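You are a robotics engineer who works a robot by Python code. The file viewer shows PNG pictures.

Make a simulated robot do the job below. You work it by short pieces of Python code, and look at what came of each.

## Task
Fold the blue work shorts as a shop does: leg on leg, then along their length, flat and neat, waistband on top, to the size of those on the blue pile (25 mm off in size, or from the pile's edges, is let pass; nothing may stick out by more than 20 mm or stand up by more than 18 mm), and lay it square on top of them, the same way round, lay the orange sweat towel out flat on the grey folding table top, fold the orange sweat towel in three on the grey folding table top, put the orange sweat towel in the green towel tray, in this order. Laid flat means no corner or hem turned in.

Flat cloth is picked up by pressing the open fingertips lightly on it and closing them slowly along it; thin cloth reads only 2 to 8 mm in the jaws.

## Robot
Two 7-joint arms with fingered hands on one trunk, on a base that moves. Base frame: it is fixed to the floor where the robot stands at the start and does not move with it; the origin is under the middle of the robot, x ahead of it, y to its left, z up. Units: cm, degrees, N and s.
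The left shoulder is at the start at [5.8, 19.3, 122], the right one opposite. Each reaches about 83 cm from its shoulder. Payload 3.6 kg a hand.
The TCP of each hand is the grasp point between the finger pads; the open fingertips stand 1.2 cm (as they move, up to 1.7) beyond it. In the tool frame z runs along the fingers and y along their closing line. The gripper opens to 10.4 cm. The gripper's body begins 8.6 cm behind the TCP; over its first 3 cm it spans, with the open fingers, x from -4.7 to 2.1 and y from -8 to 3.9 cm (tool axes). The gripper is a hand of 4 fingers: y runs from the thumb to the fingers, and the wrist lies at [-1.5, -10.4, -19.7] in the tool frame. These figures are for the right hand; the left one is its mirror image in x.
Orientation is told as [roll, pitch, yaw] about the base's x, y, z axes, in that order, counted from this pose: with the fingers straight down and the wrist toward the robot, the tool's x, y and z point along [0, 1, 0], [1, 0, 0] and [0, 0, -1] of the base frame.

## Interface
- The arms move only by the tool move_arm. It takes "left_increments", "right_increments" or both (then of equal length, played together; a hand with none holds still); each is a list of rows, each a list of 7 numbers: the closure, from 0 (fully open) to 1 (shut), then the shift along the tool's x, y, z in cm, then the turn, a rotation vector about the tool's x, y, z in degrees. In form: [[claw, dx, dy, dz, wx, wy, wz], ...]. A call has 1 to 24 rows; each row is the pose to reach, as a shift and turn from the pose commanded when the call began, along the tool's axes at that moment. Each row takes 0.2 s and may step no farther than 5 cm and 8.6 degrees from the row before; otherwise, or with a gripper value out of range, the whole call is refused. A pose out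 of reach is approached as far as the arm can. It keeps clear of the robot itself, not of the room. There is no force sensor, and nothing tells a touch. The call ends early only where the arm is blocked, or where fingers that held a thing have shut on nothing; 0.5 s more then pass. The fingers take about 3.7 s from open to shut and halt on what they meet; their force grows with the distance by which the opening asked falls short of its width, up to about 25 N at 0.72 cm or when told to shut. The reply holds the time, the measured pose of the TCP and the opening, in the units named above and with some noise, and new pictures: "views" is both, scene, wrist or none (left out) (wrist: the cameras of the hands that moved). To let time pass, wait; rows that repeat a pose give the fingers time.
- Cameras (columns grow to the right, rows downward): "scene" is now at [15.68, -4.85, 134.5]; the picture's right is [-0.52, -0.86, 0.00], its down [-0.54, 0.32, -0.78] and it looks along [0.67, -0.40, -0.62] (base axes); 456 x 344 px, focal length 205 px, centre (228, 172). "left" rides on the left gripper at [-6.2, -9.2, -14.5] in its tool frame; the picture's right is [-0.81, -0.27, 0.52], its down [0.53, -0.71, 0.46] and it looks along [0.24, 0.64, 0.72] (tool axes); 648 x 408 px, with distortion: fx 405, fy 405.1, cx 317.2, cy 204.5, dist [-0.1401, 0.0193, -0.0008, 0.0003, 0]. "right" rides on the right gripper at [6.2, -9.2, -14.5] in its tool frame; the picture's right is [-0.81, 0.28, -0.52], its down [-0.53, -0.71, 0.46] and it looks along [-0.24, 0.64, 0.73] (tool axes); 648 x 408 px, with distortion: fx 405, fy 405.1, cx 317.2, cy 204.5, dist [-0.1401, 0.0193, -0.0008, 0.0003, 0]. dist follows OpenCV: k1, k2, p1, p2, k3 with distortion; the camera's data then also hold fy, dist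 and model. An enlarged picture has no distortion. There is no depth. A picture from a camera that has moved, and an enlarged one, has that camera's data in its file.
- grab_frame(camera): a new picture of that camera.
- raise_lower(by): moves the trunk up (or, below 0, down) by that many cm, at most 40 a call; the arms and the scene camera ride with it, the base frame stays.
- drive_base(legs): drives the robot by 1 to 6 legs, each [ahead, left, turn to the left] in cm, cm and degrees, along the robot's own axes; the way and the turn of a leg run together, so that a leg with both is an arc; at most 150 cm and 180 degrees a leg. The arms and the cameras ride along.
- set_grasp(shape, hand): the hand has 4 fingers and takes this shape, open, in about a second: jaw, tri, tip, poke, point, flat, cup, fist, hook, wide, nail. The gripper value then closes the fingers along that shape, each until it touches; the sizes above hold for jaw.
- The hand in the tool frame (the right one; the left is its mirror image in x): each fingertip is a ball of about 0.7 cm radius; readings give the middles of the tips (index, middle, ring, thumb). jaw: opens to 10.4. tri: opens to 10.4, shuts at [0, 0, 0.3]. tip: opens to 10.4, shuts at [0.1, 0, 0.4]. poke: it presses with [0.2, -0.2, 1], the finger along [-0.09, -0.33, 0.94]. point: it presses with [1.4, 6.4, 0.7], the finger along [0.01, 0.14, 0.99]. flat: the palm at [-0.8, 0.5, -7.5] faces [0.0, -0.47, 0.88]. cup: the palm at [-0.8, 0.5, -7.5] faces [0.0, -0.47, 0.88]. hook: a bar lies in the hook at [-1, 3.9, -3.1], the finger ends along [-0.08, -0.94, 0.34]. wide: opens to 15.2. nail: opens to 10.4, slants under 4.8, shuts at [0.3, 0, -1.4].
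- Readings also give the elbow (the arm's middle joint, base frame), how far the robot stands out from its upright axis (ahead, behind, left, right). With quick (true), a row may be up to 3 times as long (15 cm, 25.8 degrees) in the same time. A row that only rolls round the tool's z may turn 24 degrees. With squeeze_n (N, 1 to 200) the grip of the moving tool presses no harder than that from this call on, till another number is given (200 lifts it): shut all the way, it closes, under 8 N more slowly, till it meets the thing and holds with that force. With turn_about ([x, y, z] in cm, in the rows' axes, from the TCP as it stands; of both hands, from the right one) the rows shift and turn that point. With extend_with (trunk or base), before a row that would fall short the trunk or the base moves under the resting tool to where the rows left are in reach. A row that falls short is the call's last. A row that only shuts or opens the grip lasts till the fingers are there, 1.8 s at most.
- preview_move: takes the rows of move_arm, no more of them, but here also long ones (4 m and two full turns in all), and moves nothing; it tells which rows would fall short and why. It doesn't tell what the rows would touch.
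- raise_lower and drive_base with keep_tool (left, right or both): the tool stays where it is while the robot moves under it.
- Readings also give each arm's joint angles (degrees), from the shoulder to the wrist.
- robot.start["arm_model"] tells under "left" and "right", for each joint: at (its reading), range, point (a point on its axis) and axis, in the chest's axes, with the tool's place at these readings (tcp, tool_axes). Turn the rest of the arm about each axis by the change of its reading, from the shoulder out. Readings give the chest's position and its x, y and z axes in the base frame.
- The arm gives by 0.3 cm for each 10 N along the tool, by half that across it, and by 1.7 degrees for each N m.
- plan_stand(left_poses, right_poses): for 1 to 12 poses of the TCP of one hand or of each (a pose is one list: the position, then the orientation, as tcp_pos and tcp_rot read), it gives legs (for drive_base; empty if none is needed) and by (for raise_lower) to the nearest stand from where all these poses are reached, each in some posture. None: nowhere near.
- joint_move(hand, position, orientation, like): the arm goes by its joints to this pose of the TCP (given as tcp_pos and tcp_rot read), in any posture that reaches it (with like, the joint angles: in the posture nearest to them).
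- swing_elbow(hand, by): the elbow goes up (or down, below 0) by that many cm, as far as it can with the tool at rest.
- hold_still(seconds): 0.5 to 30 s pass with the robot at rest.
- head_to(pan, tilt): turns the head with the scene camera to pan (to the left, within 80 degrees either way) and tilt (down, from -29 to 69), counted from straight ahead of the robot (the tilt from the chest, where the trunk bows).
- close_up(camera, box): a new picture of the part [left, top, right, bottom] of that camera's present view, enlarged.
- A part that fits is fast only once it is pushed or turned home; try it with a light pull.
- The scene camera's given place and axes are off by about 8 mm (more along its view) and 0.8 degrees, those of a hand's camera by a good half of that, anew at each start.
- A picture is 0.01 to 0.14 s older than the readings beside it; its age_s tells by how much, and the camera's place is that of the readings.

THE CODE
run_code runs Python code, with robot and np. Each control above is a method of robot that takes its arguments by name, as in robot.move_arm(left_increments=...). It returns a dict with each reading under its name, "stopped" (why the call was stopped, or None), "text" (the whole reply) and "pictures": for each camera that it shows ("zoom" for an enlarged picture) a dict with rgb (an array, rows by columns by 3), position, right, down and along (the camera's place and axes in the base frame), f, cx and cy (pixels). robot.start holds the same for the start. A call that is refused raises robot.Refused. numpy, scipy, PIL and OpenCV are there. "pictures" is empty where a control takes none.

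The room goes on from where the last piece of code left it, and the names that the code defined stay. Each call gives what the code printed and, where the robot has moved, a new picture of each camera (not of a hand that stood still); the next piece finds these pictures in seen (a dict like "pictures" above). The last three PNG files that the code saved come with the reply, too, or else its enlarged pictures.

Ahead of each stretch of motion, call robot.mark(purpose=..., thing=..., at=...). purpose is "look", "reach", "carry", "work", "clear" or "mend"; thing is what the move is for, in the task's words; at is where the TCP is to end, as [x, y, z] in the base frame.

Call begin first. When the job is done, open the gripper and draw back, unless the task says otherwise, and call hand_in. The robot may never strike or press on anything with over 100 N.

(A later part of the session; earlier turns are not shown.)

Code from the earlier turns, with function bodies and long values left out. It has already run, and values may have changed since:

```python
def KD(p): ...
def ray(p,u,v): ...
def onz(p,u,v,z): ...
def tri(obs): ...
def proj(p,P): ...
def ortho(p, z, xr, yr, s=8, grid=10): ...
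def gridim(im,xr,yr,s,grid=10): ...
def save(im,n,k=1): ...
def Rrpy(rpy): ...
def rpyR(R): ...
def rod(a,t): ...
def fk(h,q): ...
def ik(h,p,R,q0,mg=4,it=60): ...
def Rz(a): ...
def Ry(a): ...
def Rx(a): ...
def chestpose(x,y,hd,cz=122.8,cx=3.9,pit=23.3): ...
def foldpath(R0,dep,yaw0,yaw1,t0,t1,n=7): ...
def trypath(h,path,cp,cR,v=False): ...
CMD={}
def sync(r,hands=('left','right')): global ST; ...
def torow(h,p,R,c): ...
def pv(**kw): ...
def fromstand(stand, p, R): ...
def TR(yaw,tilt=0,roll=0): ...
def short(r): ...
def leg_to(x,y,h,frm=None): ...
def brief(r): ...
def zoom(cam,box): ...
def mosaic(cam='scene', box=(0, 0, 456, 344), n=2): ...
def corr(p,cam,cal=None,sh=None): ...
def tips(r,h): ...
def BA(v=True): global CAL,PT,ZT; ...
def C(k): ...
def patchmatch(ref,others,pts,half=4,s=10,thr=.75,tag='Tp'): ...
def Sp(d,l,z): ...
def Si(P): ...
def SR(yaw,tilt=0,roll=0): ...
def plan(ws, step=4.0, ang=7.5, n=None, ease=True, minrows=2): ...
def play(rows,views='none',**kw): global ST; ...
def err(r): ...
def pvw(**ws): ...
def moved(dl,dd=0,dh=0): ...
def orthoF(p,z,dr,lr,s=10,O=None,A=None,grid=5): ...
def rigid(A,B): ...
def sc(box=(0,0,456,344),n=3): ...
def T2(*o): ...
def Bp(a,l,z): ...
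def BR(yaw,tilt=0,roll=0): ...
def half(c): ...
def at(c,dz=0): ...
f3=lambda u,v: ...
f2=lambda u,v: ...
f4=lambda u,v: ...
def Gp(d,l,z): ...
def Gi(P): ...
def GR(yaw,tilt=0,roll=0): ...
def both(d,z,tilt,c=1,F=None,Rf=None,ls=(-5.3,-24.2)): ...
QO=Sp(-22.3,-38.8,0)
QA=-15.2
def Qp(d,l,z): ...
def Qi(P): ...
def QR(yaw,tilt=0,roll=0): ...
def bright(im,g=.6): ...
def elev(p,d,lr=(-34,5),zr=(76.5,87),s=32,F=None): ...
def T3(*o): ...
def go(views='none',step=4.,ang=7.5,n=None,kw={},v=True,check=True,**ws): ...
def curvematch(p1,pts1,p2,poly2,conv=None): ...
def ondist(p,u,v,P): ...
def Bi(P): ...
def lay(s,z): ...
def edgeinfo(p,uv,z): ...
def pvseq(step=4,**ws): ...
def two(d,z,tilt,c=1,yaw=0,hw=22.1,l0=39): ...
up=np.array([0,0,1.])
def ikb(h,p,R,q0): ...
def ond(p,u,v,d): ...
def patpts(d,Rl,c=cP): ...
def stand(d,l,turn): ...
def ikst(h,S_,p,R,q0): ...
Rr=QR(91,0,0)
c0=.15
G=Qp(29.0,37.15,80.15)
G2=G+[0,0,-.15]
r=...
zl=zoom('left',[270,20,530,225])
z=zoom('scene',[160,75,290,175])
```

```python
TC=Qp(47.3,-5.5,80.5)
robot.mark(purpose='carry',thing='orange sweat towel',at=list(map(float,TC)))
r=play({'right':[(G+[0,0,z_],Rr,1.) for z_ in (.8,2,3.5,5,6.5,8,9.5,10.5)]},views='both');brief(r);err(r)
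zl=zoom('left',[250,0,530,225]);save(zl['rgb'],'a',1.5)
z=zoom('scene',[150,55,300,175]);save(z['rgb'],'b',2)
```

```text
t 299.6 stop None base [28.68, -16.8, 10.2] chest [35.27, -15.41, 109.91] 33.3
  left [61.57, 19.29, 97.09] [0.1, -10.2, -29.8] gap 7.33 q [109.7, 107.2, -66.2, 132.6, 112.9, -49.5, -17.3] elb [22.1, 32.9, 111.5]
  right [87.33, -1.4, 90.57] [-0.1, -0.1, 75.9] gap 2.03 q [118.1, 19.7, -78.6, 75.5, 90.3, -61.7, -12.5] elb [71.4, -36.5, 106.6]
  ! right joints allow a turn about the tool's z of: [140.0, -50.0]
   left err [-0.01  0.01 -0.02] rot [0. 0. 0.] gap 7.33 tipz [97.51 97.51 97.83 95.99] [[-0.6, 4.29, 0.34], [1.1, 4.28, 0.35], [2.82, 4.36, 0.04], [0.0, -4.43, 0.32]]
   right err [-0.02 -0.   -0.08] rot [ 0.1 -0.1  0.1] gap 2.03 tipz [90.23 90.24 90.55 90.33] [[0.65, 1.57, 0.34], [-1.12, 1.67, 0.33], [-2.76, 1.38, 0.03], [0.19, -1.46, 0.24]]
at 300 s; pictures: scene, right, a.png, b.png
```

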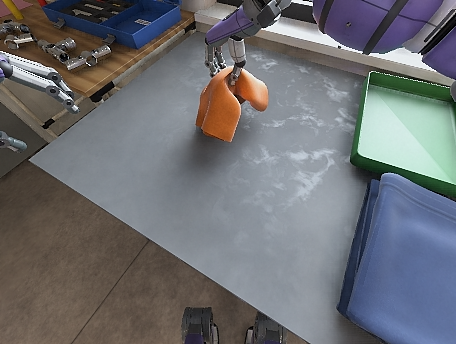

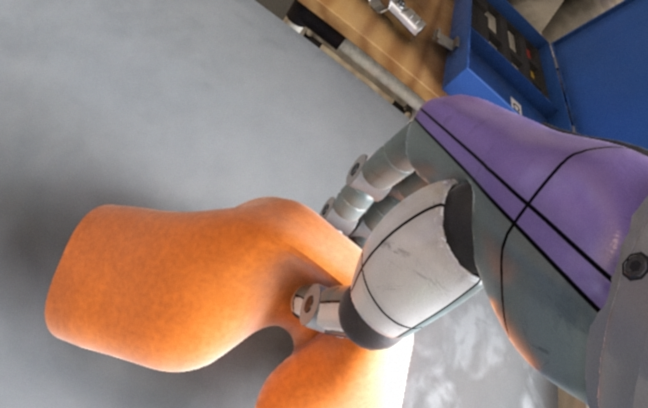

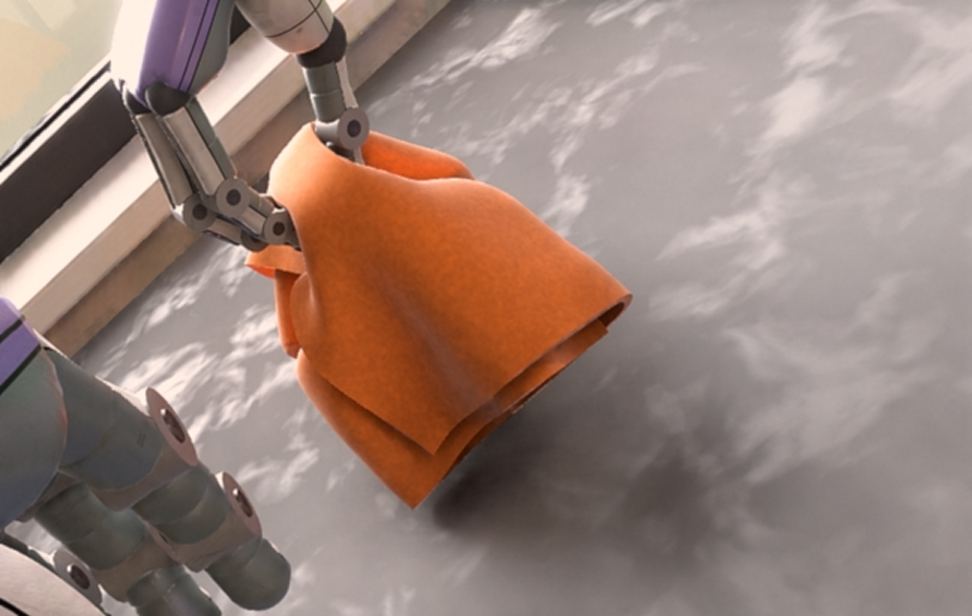

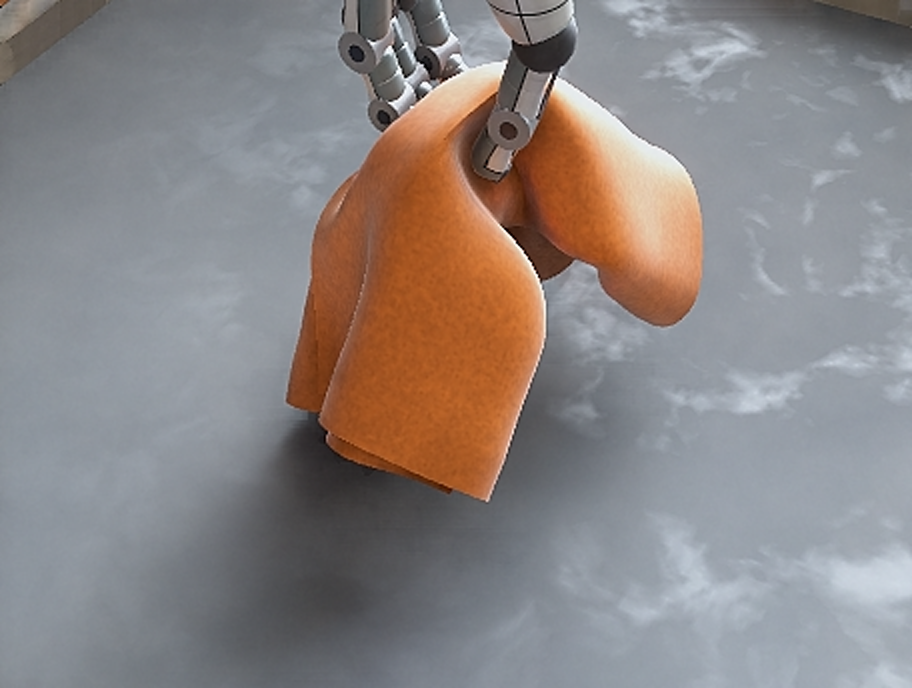

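```python
zs=corr(z,'scene');zlc=corr(zl,'left')
for n,a,b in [('nearR',(488,500),(632,297)),('nearL',(287,403),(415,508)),('flap',(320,420),(435,452))]:
    print(n,T3((zs,a[0]/2,a[1]/2),(zlc,b[0]/1.5,b[1]/1.5)))
zr=corr(seen['right'],'right') if 'right' in seen else None
print(Qi(CMD['right'][0]),Qi(zs['position']),Qi(zlc['position']),Qi(zr['position']))
for zz in (81,82,83,84,85): print(zz,Qi(onz(zs,668/2,325/2,zz)).round(1),Qi(onz(zs,600/2,280/2,zz)).round(1),Qi(onz(zlc,292/1.5,357/1.5,zz)).round(1))
```

```text
nearR (array([19.9, 31. , 82. ]), [0.01, 0.01])
nearL (array([22.6, 43.1, 79.2]), [0.03, 0.03])
flap (array([22. , 40.7, 80.6]), [0.59, 0.59])
[29.   37.15 90.65] [ -6.99758997  15.99297263 118.43674665] [-13.50986353  47.26786382 109.38000119] [ 22.51493195  27.20996161 105.23310132]
81 [33.6 29.2 81. ] [34.9 33.3 81. ] [37.5 41.6 81. ]
82 [32.5 28.9 82. ] [33.8 32.8 82. ] [35.7 41.8 82. ]
83 [31.4 28.5 83. ] [32.6 32.4 83. ] [33.9 42.  83. ]
84 [30.3 28.2 84. ] [31.5 31.9 84. ] [32.1 42.2 84. ]
85 [29.2 27.8 85. ] [30.4 31.4 85. ] [30.3 42.4 85. ]
at 300 s; pictures: none, as the robot has not moved
```

```python
robot.mark(purpose='look',thing='green towel tray',at=list(map(float,CMD['right'][0])))
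r=robot.head_to(pan=-35,tilt=42);ST=r
S2=sc((170,90,370,260),2)
o=orthoF(S2,82.3,(25,70),(-25,15),s=18,O=QO,A=QA);save(o if isinstance(o,np.ndarray) else o[0],'b')
o=orthoF(S2,78.4,(25,70),(-25,15),s=18,O=QO,A=QA);save(o if isinstance(o,np.ndarray) else o[0],'c')
```

```text
at 302 s; pictures: scene, b.png, c.png
```

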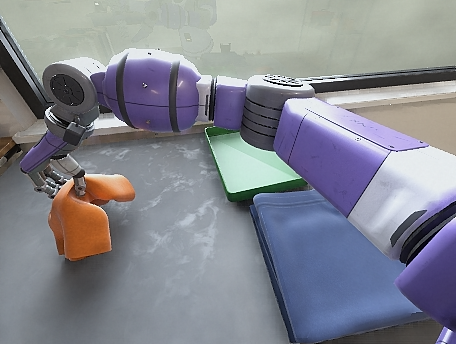

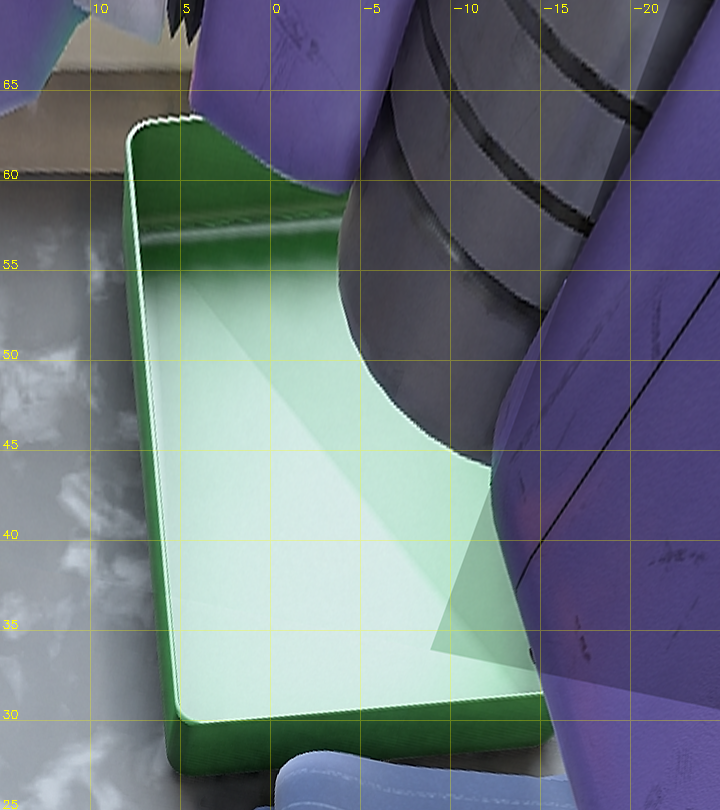

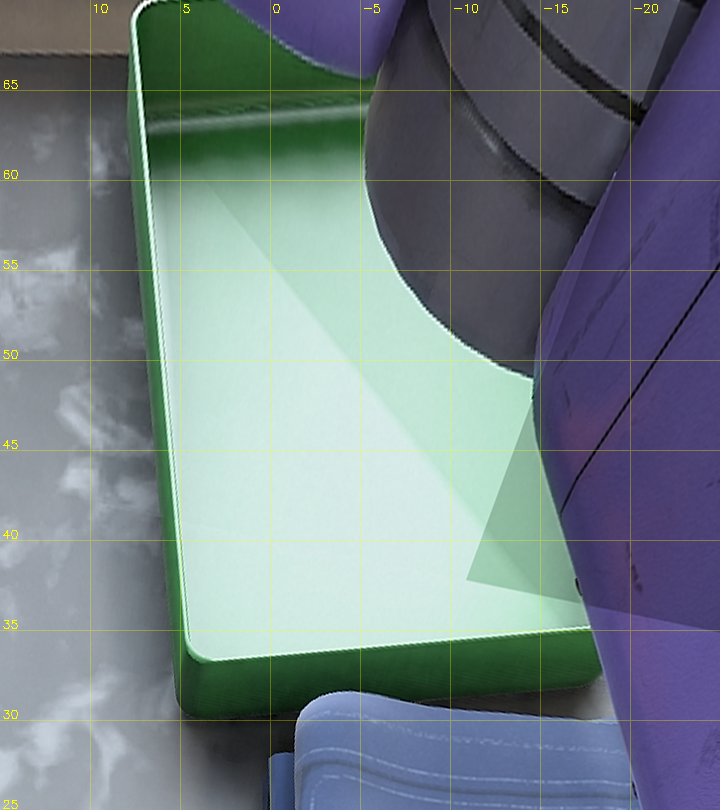

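```python
Rt=QR(95,0,0)
def TP(a,b,z): # tray frame: a along tray length, b to the left
    t=np.radians(4.7);return Qp(47.2+a*np.cos(t)-b*np.sin(t),-5.6+a*np.sin(t)+b*np.cos(t),z)
W=[(Qp(33,31,94.5),Rr,1.),(Qp(41,16,96.5),QR(93),1.),(Qp(47,1,96),Rt,1.),(TP(1.2,.5,94.5),Rt,1.),(TP(1.5,0,92),Rt,1.),(TP(1.5,0,89.5),Rt,1.)]
print(pvseq(right=W+[(TP(0,0,80.4),Rt,1.)]))
robot.mark(purpose='carry',thing='orange sweat towel',at=list(map(float,TP(0,0,80.4))))
r=go(right=W,step=2.6,views='both')
z=zoom('scene',[180,70,330,205]);save(z['rgb'],'b',2)
```

```text
OK
t 307.0 stop None base [28.68, -16.8, 10.2] chest [35.27, -15.42, 109.9] 33.3
  left [61.57, 19.29, 97.09] [0.1, -10.2, -29.8] gap 7.33 q [109.8, 107.2, -66.2, 132.6, 112.9, -49.5, -17.3] elb [22.1, 32.9, 111.5]
  right [95.2, -47.66, 89.54] [0.2, 0.0, 79.7] gap 2.03 q [117.4, 45.9, -65.6, 27.1, 107.2, -94.6, -86.9] elb [67.1, -50.2, 107.6]
  ! right joints allow a turn about the tool's z of: [200.0, 0.0]
   left err [-0.01  0.01 -0.02] rot [0. 0. 0.] gap 7.33 tipz [97.51 97.51 97.83 95.99] [[-0.6, 4.29, 0.34], [1.1, 4.28, 0.35], [2.82, 4.36, 0.04], [0.0, -4.43, 0.32]]
   right err [0.02 0.03 0.04] rot [ 0.   0.2 -0.1] gap 2.03 tipz [89.2  89.21 89.5  89.32] [[0.65, 1.57, 0.34], [-1.12, 1.67, 0.33], [-2.76, 1.38, 0.03], [0.3, -1.46, 0.22]]
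at 307 s; pictures: scene, right, b.png
```

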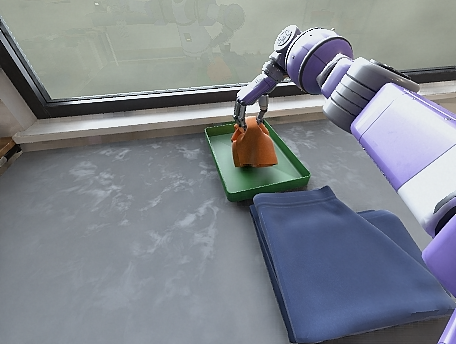

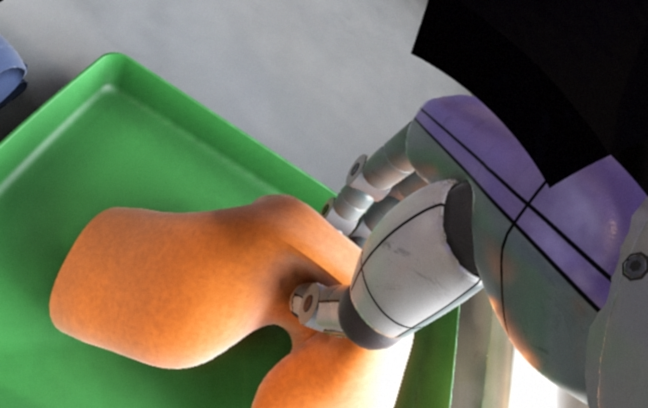

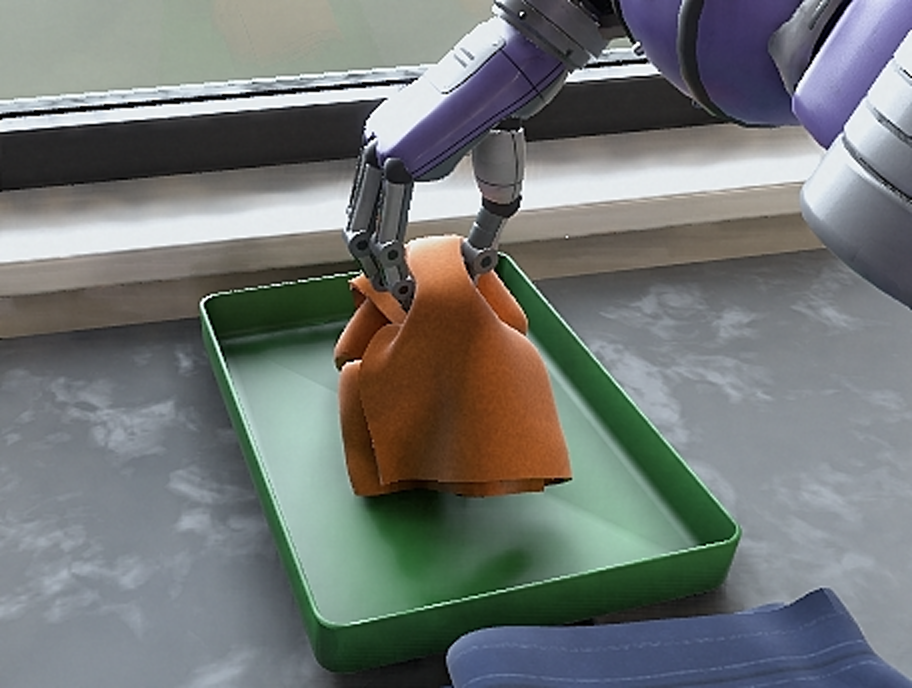

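```python
S3=sc((240,170,456,344),2)
o=orthoF(S3,83,(-8,35),(-42,8),s=18,O=QO,A=QA);save(o if isinstance(o,np.ndarray) else o[0],'a')
z=zoom('scene',[240,170,456,344]);save(z['rgb'],'b',2)
import os,glob
print(sorted(glob.glob('*.png'),key=os.path.getmtime)[-40:])
```

```text
['sc.png', 'L3.png', 'R3.png', 'o2.png', 'a0.png', 'a1.png', 'a2.png', 'o1.png', 's0.png.png', 'c.png', 'a.png', 'b.png']
at 308 s; pictures: a.png, b.png
```

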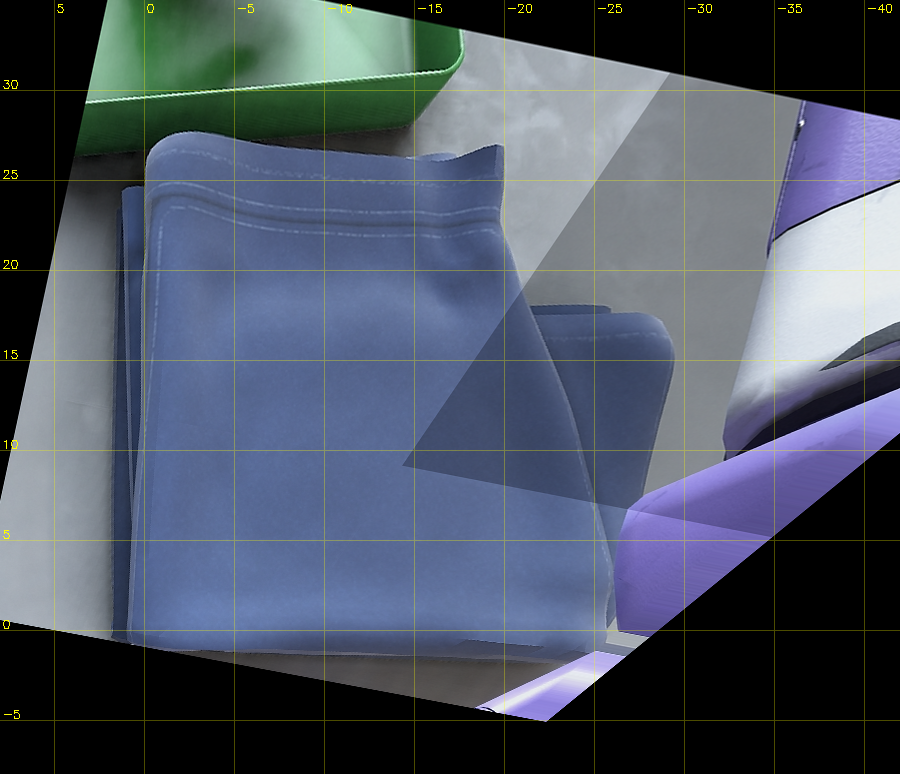

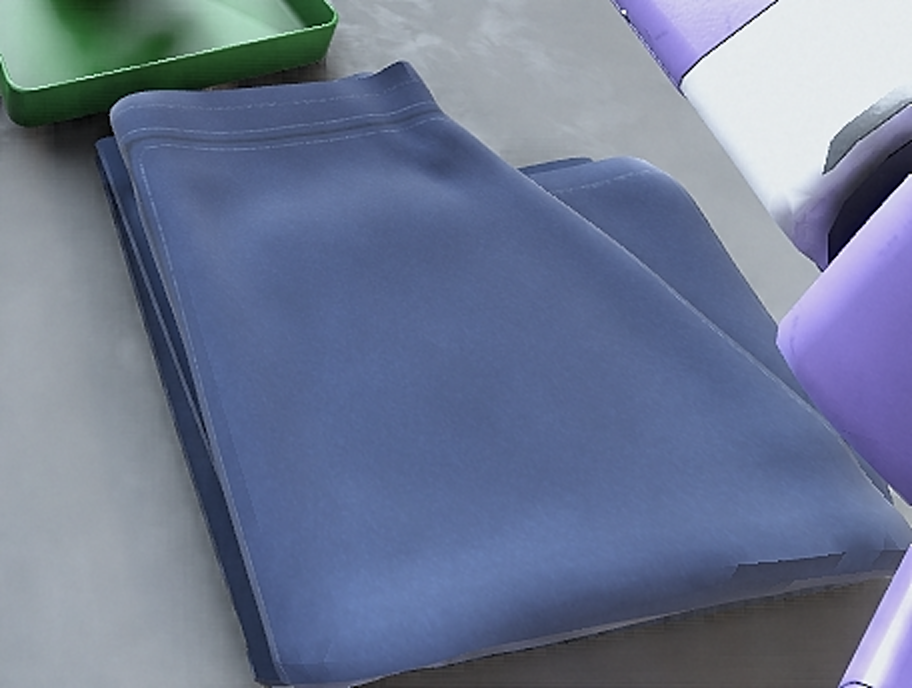

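```python
r=play({'right':[(TP(a,0,z_),Rt,1.) for a,z_ in [(1.4,88.6),(.9,87.8),(.2,87.1),(-.6,86.5),(-1.4,86.0),(-2,85.6)]]},views='both');brief(r);err(r)
z=zoom('scene',[195,100,315,205]);save(z['rgb'],'b',2)
```

```text
t 309.6 stop None base [28.68, -16.8, 10.2] chest [35.25, -15.43, 109.93] 33.3
  left [61.56, 19.28, 97.09] [0.1, -10.2, -29.8] gap 7.33 q [109.7, 107.2, -66.2, 132.6, 112.9, -49.4, -17.3] elb [22.1, 32.9, 111.5]
  right [91.7, -47.1, 85.58] [0.2, 0.1, 79.7] gap 2.03 q [107.0, 58.6, -66.4, 52.6, 113.6, -84.7, -78.5] elb [62.5, -55.8, 104.7]
  ! right joints allow a turn about the tool's z of: [230.0, -20.0]
   left err [-0.02  0.   -0.02] rot [0. 0. 0.] gap 7.33 tipz [97.51 97.51 97.83 95.99] [[-0.6, 4.29, 0.34], [1.1, 4.28, 0.35], [2.82, 4.36, 0.04], [0.0, -4.43, 0.32]]
   right err [-0.04 -0.04 -0.02] rot [-0.1  0.2 -0.1] gap 2.03 tipz [85.24 85.24 85.54 85.36] [[0.65, 1.57, 0.34], [-1.12, 1.67, 0.33], [-2.76, 1.38, 0.03], [0.3, -1.46, 0.22]]
at 310 s; pictures: scene, right, b.png
```

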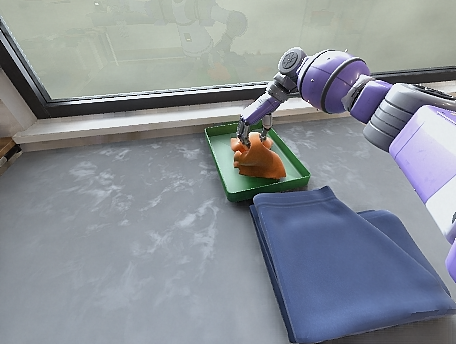

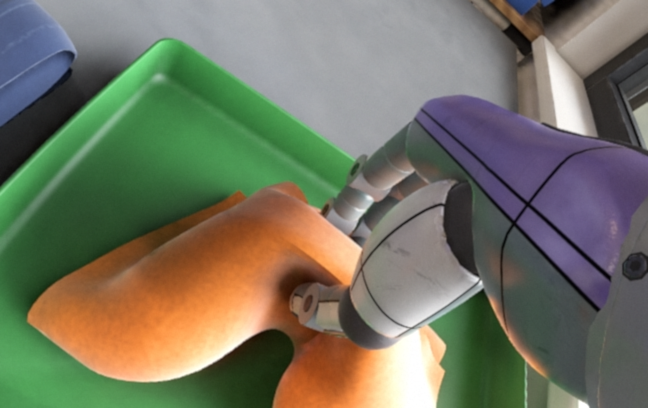

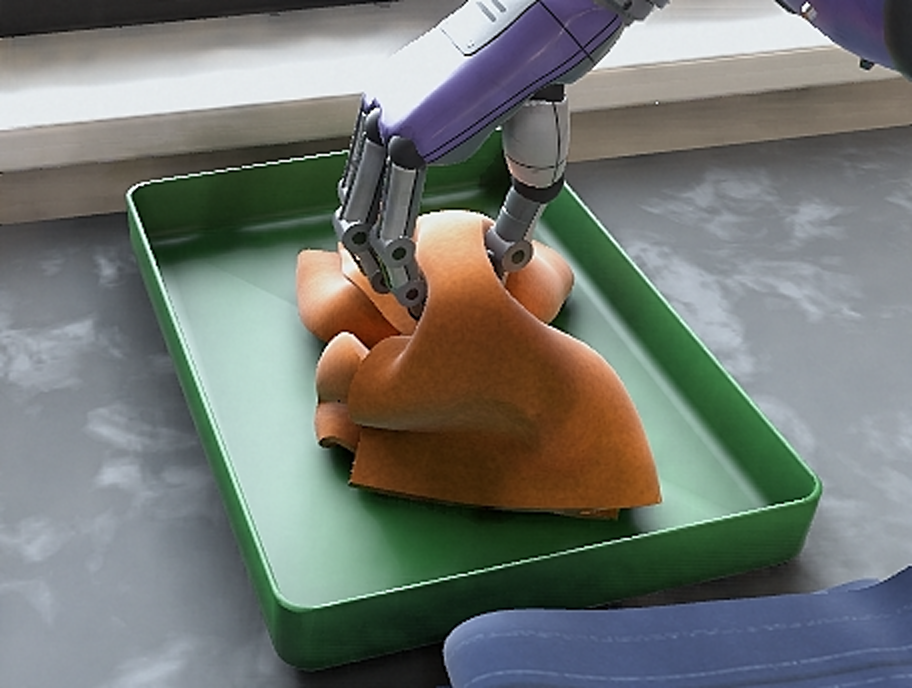

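```python
zs=corr(z,'scene')
for n,(u,v) in dict(nearR=(660,503),flap=(350,485),nearL=(322,443),farL=(298,255)).items(): print(n,Qi(onz(zs,u/2,v/2,78.7)).round(1))
print(pvw(right=[(TP(a,0,z_),Rt,1.) for a,z_ in [(3,85),(4,85),(5,85),(6,85)]]))
r=play({'right':[(TP(a,0,z_),Rt,1.) for a,z_ in [(-1.2,85.6),(0,85.5),(1.2,85.4),(2.4,85.2),(3.5,85.0)]]},views='both');brief(r);err(r)
z=zoom('scene',[195,100,315,205]);save(z['rgb'],'b',2)
```

```text
nearR [ 36.1 -13.3  78.7]
flap [40.1  0.1 78.7]
nearL [43.3  0.8 78.7]
farL [59.5 -1.2 78.7]
right hand would fall short: row 1, 2, 3, 4 (row 1: the arm is stretched; short by 1.0 cm and 0.0 degrees; no clear posture reaches the last pose from here; it does with the base 10.0 cm ahead and 0.0 to the left; it does with the tool turned by [-5.0, -30.0, 0.0] degrees about the base axes; with extend_with the robot looks for
STOP None
t 311.1 stop None base [28.68, -16.8, 10.2] chest [35.24, -15.43, 109.93] 33.3
  left [61.56, 19.28, 97.09] [0.1, -10.2, -29.8] gap 7.33 q [109.7, 107.2, -66.2, 132.6, 112.8, -49.5, -17.3] elb [22.1, 32.9, 111.5]
  right [95.65, -47.81, 85.29] [0.1, 0.0, 79.6] gap 2.03 q [116.1, 39.5, -67.6, 12.9, 108.2, -93.1, -96.5] elb [68.7, -47.1, 106.7]
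  ! right hand out of reach, approached as far as the arm can: row 4 (row 4: the arm is stretched; short by 0.4 cm and 0.0 degrees)
  ! right joints allow a turn about the tool's z of: [0.0, 0.0]
   left err [-0.02  0.   -0.02] rot [0. 0. 0.] gap 7.33 tipz [97.51 97.51 97.83 95.99] [[-0.6, 4.29, 0.34], [1.1, 4.28, 0.35], [2.82, 4.36, 0.04], [0.0, -4.43, 0.32]]
   right err [0. 0. 0.] rot [0. 0. 0.] gap 2.03 tipz [84.95 84.96 85.18 85.07] [[0.65, 1.57, 0.34], [-1.12, 1.67, 0.33], [-2.78, 1.3, 0.11], [0.3, -1.46, 0.22]]
at 311 s; pictures: scene, right, b.png
```

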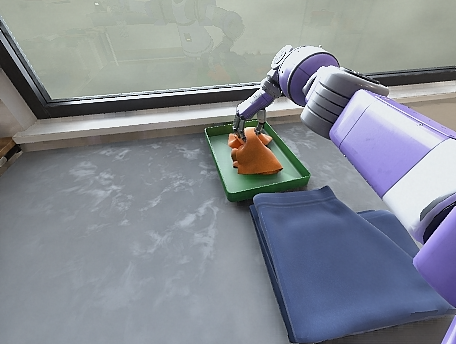

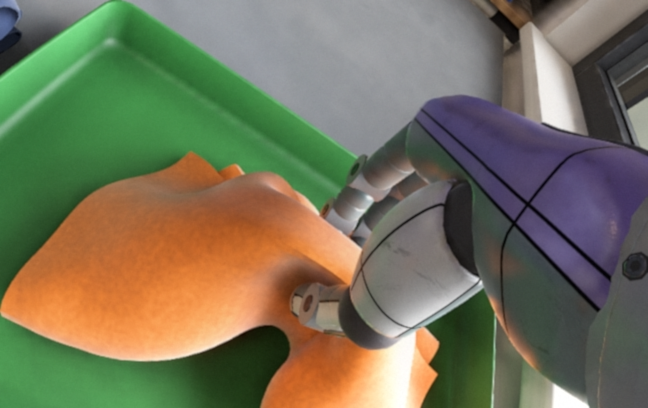

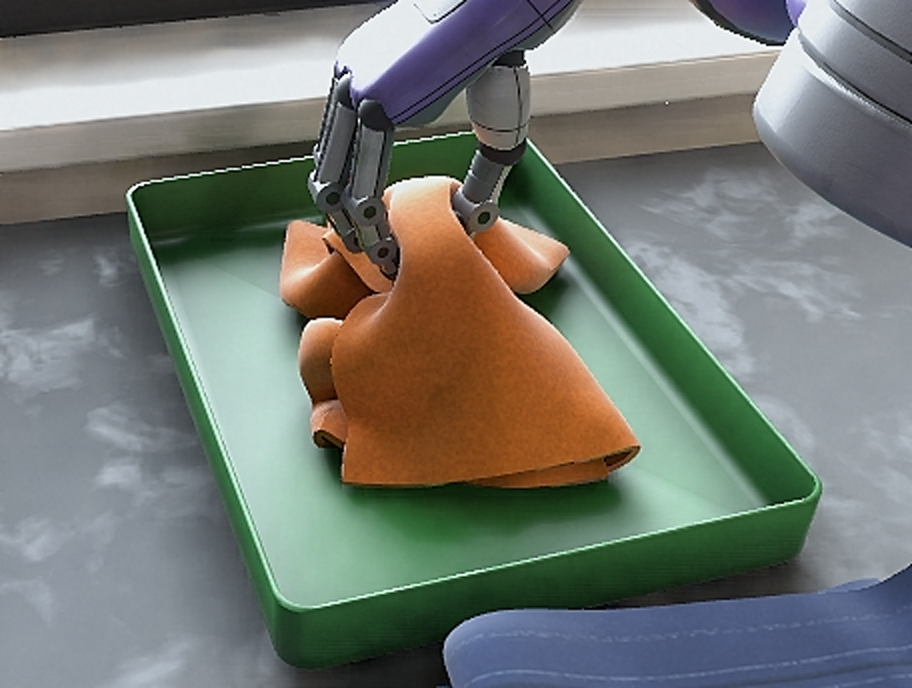

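```python
dv=Qp(1,0,0)-Qp(0,0,0)
sg=1 if QR(95,0,20)[:,2]@dv>0 else -1;print(sg,QR(95,0,20*sg)[:,2]@dv)
RR=lambda ro,yaw=95:QR(yaw,0,ro*sg)
W1=[(TP(0,0,88.5),RR(8),1.),(TP(-3.5,0,91.8),RR(20),1.),(TP(-8,0,92.3),RR(35),1.)]
W2=[(TP(a,0,z_),RR(ro),1.) for a,z_,ro in [(-8,90,35),(-6,88.2,35),(-3.5,86.5,33),(-1,85,28),(1.5,83.6,22),(1.5,82,12),(0,80.6,0)]]
print(pvseq(right=W1+W2))
q=ST['right_joint angles']
for w in W1+W2:
    o=ikb('right',w[0],w[1],q);q=o[0];print(Qi(w[0]).round(1),o,'cam',Qi(w[0]+w[1]@[6.2,-9.2,-14.5]).round(0),'wrist',Qi(w[0]+w[1]@[-1.5,-10.4,-19.7]).round(0))
```

```text
-1 0.34071865342160906
OK
[47.2 -5.6 88.5] (array([108.,  61., -64.,  57., 111., -81., -79.]), np.float64(0.0), array([ 19., -23., 106.])) cam [ 40. -15. 102.] wrist [ 47. -16. 108.]
[43.7 -5.9 91.8] (array([103.,  76., -61.,  85., 111., -67., -73.]), np.float64(0.0), array([ 14., -29., 107.])) cam [ 34. -16. 103.] wrist [ 39. -17. 111.]
[39.2 -6.3 92.3] (array([ 95.,  93., -62., 109., 109., -43., -73.]), np.float64(0.0), array([  7., -35., 110.])) cam [ 27. -17. 101.] wrist [ 30. -17. 109.]
[39.2 -6.3 90. ] (array([ 93.,  93., -64., 109., 109., -39., -75.]), np.float64(0.0), array([  7., -34., 109.])) cam [ 27. -17.  98.] wrist [ 30. -17. 107.]
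[41.2 -6.1 88.2] (array([ 92.,  89., -65., 104., 110., -38., -78.]), np.float64(0.0), array([  8., -34., 108.])) cam [ 29. -16.  97.] wrist [ 32. -17. 105.]
[43.7 -5.9 86.5] (array([ 92.,  84., -65.,  96., 111., -42., -82.]), np.float64(0.0), array([ 11., -32., 107.])) cam [ 31. -16.  95.] wrist [ 35. -17. 104.]
[46.2 -5.7 85. ] (array([ 94.,  76., -64.,  84., 112., -50., -84.]), np.float64(0.01), array([ 13., -30., 105.])) cam [ 35. -16.  95.] wrist [ 39. -17. 103.]
[48.7 -5.5 83.6] (array([ 98.,  67., -64.,  69., 112., -60., -87.]), np.float64(0.02), array([ 16., -26., 104.])) cam [ 38. -16.  95.] wrist [ 44. -16. 102.]
[48.7 -5.5 82. ] (array([101.,  59., -65.,  54., 113., -71., -88.]), np.float64(0.0), array([ 19., -22., 103.])) cam [ 40. -15.  95.] wrist [ 47. -16. 102.]
[47.2 -5.6 80.6] (array([105.,  50., -67.,  36., 113., -84., -89.]), np.float64(0.01), array([ 21., -18., 103.])) cam [ 42. -15.  95.] wrist [ 50. -16. 100.]
at 311 s; pictures: scene
```

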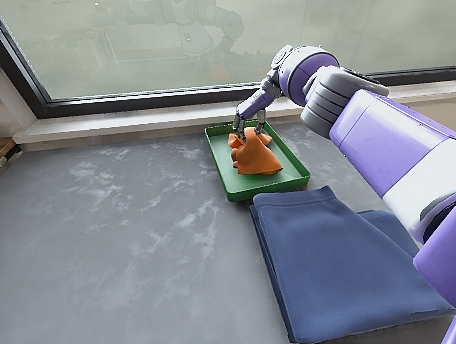

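```python
robot.mark(purpose='mend',thing='orange sweat towel',at=list(map(float,TP(0,0,80.4))))
r=go(right=W1,step=2.0,ang=5,views='both')
z=zoom('scene',[200,100,330,210]);save(z['rgb'],'b',2)
```

```text
t 313.5 stop None base [28.68, -16.8, 10.2] chest [35.26, -15.42, 109.95] 33.3
  left [61.57, 19.27, 97.09] [0.1, -10.2, -29.8] gap 7.33 q [109.7, 107.2, -66.3, 132.6, 112.8, -49.4, -17.3] elb [22.1, 32.9, 111.6]
  right [85.85, -45.95, 92.28] [-35.1, 0.0, 80.2] gap 2.03 q [93.4, 93.4, -60.7, 109.3, 110.0, -42.4, -74.3] elb [47.0, -64.7, 109.7]
  ! right joints allow a turn about the tool's z of: [20.0, -150.0]
   left err [-0.01 -0.01 -0.02] rot [0. 0. 0.] gap 7.33 tipz [97.51 97.51 97.83 95.99] [[-0.6, 4.29, 0.34], [1.1, 4.28, 0.35], [2.82, 4.36, 0.04], [0.0, -4.43, 0.32]]
   right err [ 0.01  0.01 -0.02] rot [-0.  -0.1  0.4] gap 2.03 tipz [91.63 92.65 93.82 91.93] [[0.65, 1.57, 0.34], [-1.12, 1.67, 0.33], [-2.78, 1.45, 0.07], [0.3, -1.46, 0.22]]
at 314 s; pictures: scene, right, b.png
```

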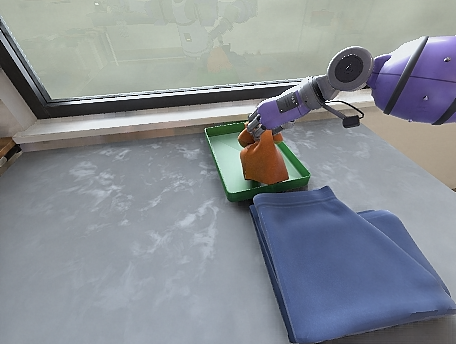

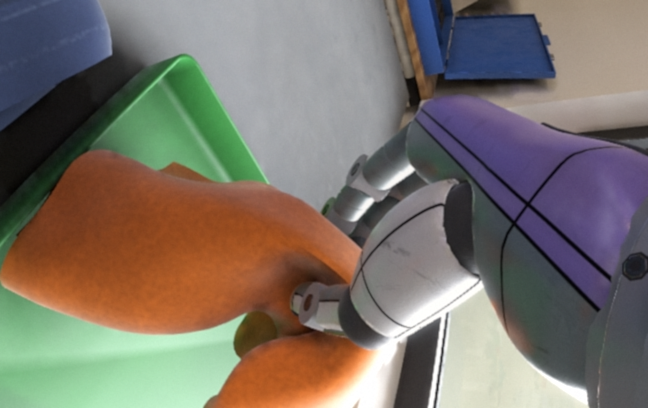

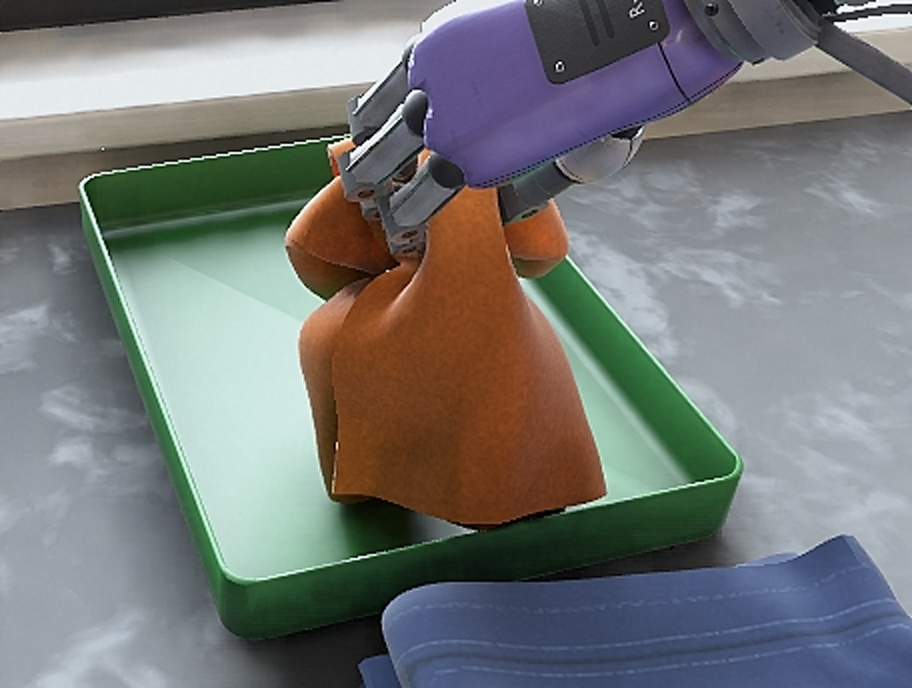

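```python
zs=corr(z,'scene');wr=corr(r['pictures']['right'],'right')
print('R',T3((zs,605/2,495/2),(wr,2,282)))
print('L fold',T3((zs,333/2,502/2),(wr,172,162)))
print('flap',T3((zs,337/2,494/2),(wr,172,162)))
print(Qi(onz(zs,333/2,502/2,78.6)))
z2=zoom('scene',[232,160,292,195]);save(z2['rgb'],'a',2)
z3=zoom('right',[0,90,300,320]);save(bright(z3['rgb'],1.3) if False else z3['rgb'],'b',1.5)
```

```text
R (array([ 33.1, -12.6,  80.7]), [0.04, 0.04])
L fold (array([35.2, -0.6, 80.7]), [0.05, 0.05])
flap (array([35.2, -0.8, 81. ]), [0.07, 0.07])
[37.22150468 -1.20196867 78.6       ]
at 314 s; pictures: a.png, b.png
```

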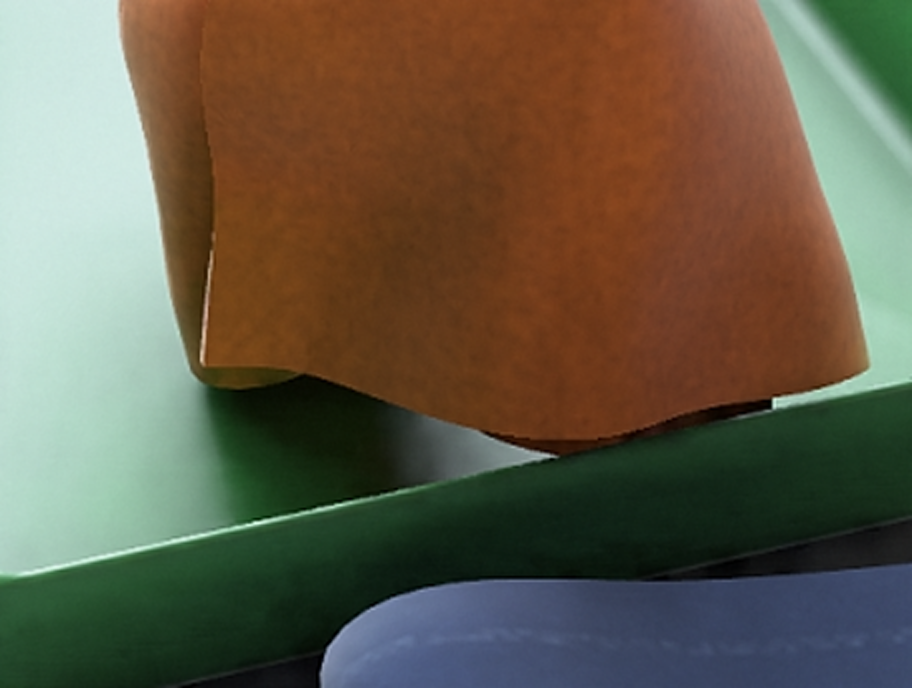

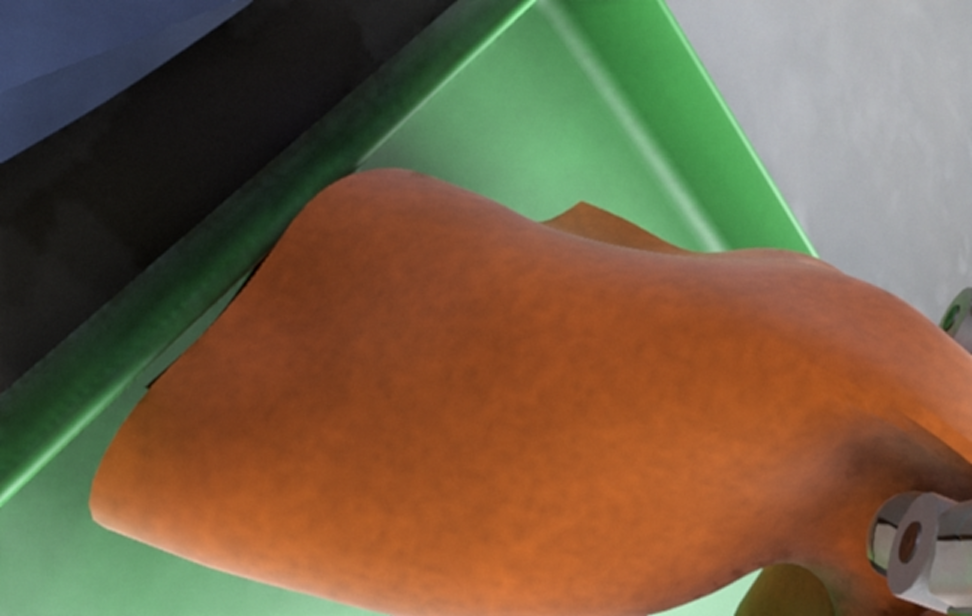

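```python
W2=[(TP(a,0,z_),RR(ro),1.) for a,z_,ro in [(-7,90.8,35),(-5,89.3,35),(-2.5,87.7,34),(0,86.1,31),(2.2,84.5,26)]]
r=go(right=W2,step=1.6,ang=5,views='both')
z=zoom('scene',[195,100,315,205]);save(z['rgb'],'b',2)
```

```text
t 316.5 stop None base [28.67, -16.8, 10.2] chest [35.25, -15.42, 109.96] 33.3
  left [61.57, 19.29, 97.08] [0.1, -10.2, -29.8] gap 7.33 q [109.7, 107.2, -66.3, 132.6, 112.8, -49.4, -17.3] elb [22.1, 32.9, 111.6]
  right [95.9, -47.77, 84.5] [-26.1, 0.1, 79.7] gap 2.03 q [97.9, 68.5, -64.6, 71.5, 112.3, -55.7, -87.7] elb [58.0, -59.4, 104.0]
  ! right joints allow a turn about the tool's z of: [30.0, -110.0]
   left err [-0.01  0.01 -0.03] rot [0. 0. 0.] gap 7.33 tipz [97.5  97.5  97.82 95.98] [[-0.6, 4.29, 0.34], [1.1, 4.28, 0.35], [2.82, 4.36, 0.04], [0.0, -4.43, 0.32]]
   right err [0.03 0.05 0.  ] rot [-0.1 -0.1 -0.1] gap 2.03 tipz [83.91 84.69 85.66 84.17] [[0.65, 1.57, 0.34], [-1.12, 1.67, 0.33], [-2.78, 1.45, 0.07], [0.3, -1.46, 0.22]]
at 317 s; pictures: scene, right, b.png
```

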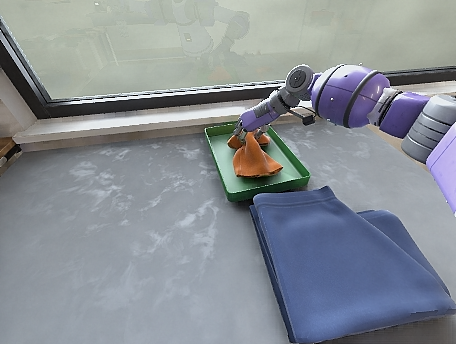

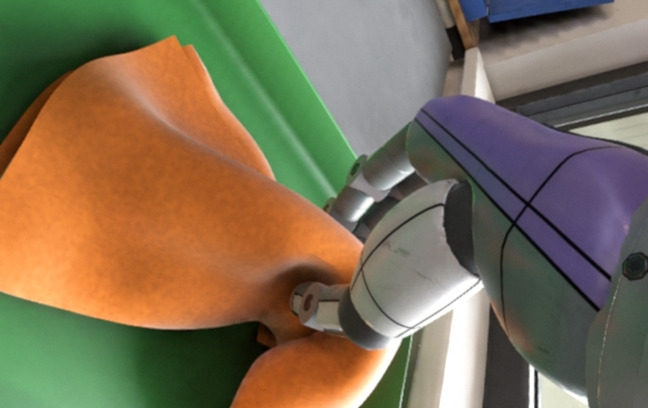

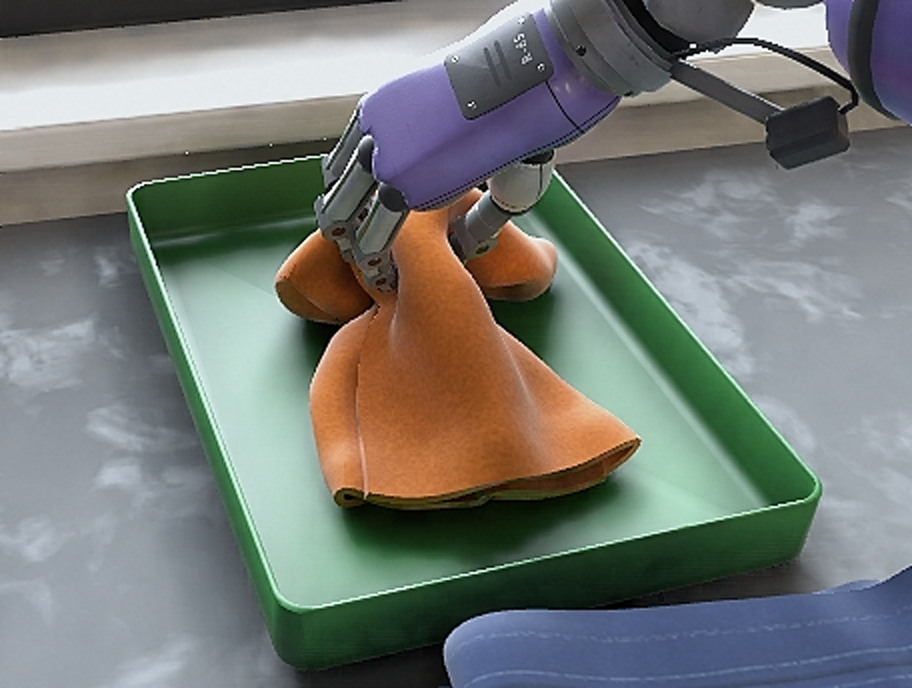

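```python
z=zoom('scene',[222,120,276,160]);save(z['rgb'],'a',2)
z3=zoom('right',[190,260,430,408]);save(z3['rgb'],'b',1.5)
zl=zoom('left',[330,0,648,200]);save(zl['rgb'],'c',1.5)
wr=corr(r['pictures']['right'],'right')
print(Qi(onz(wr,260,340,78.6)),Qi(onz(wr,262,325,79)))
```

```text
[52.70954519 -6.88862709 78.6       ] [51.99255504 -6.37229507 79.        ]
at 317 s; pictures: a.png, b.png, c.png
```

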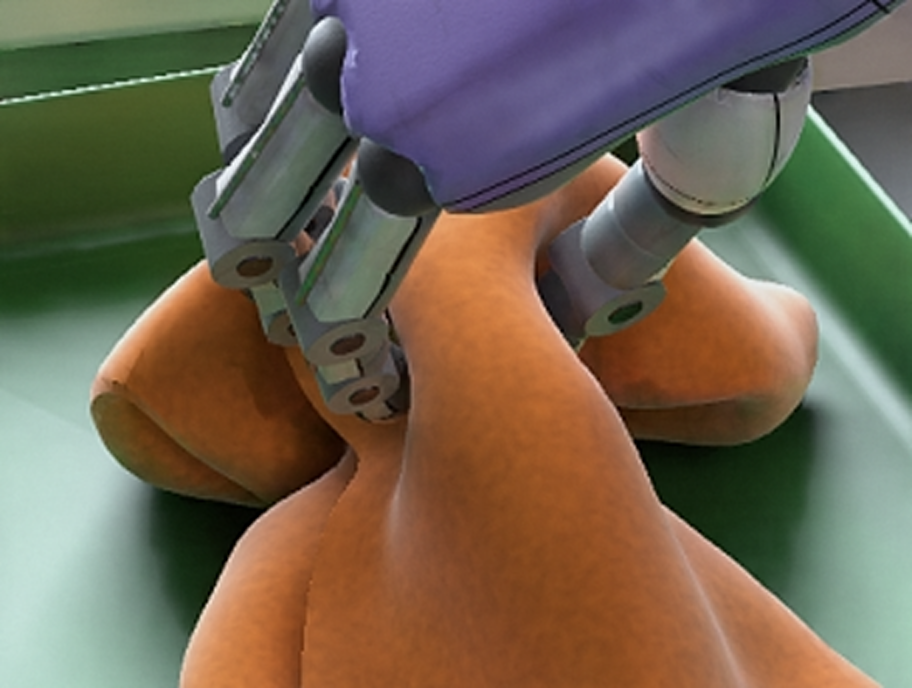

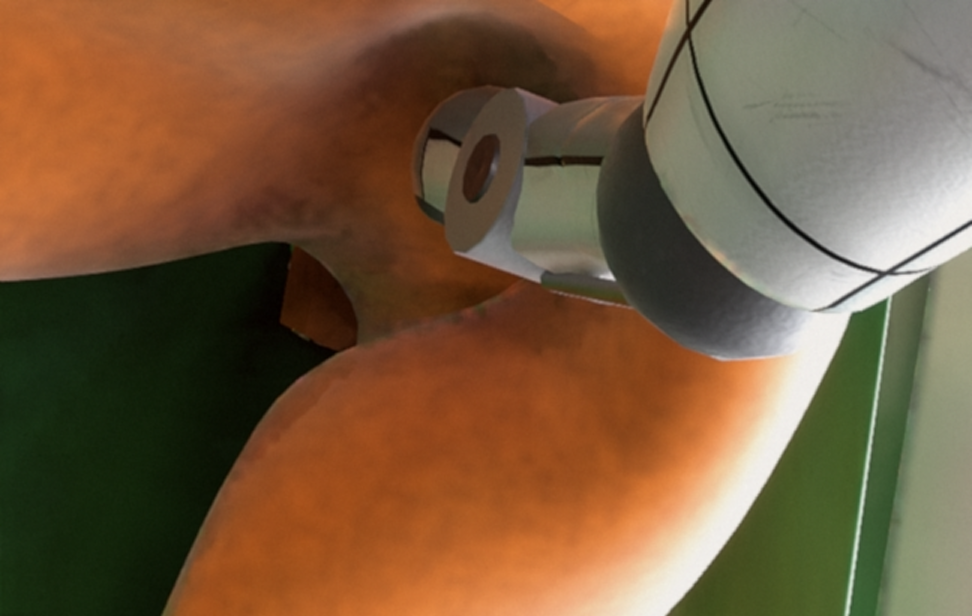

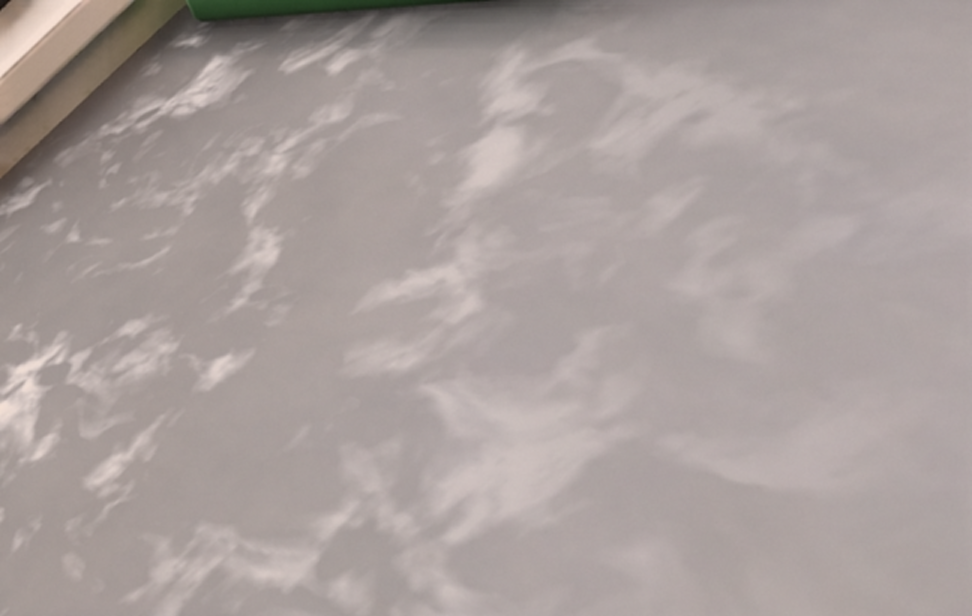

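```python
W3=[(TP(a,0,z_),RR(ro),1.) for a,z_,ro in [(1,85.2,24),(-1,85.8,20),(-3,85.8,16),(-5,85.5,12)]]
r=go(right=W3,step=1.2,ang=5,views='both')
z=zoom('scene',[195,100,315,205]);save(z['rgb'],'b',2)
```

```text
t 318.2 stop None base [28.68, -16.8, 10.2] chest [35.26, -15.42, 109.96] 33.3
  left [61.57, 19.28, 97.09] [0.1, -10.2, -29.8] gap 7.33 q [109.7, 107.2, -66.3, 132.6, 112.8, -49.4, -17.3] elb [22.1, 32.9, 111.6]
  right [88.81, -46.47, 85.5] [-12.0, 0.2, 79.9] gap 2.03 q [98.4, 73.9, -64.6, 80.8, 114.0, -66.3, -75.2] elb [55.8, -61.0, 105.3]
  ! right joints allow a turn about the tool's z of: [210.0, -120.0]
   left err [-0.01  0.   -0.02] rot [0. 0. 0.] gap 7.33 tipz [97.51 97.51 97.83 95.99] [[-0.6, 4.29, 0.34], [1.1, 4.28, 0.35], [2.82, 4.36, 0.04], [0.0, -4.43, 0.32]]
   right err [0.02 0.04 0.  ] rot [-0.2  0.   0.1] gap 2.03 tipz [85.03 85.4  86.   85.23] [[0.65, 1.57, 0.34], [-1.12, 1.67, 0.33], [-2.8, 1.33, 0.08], [0.3, -1.46, 0.22]]
at 318 s; pictures: scene, right, b.png
```

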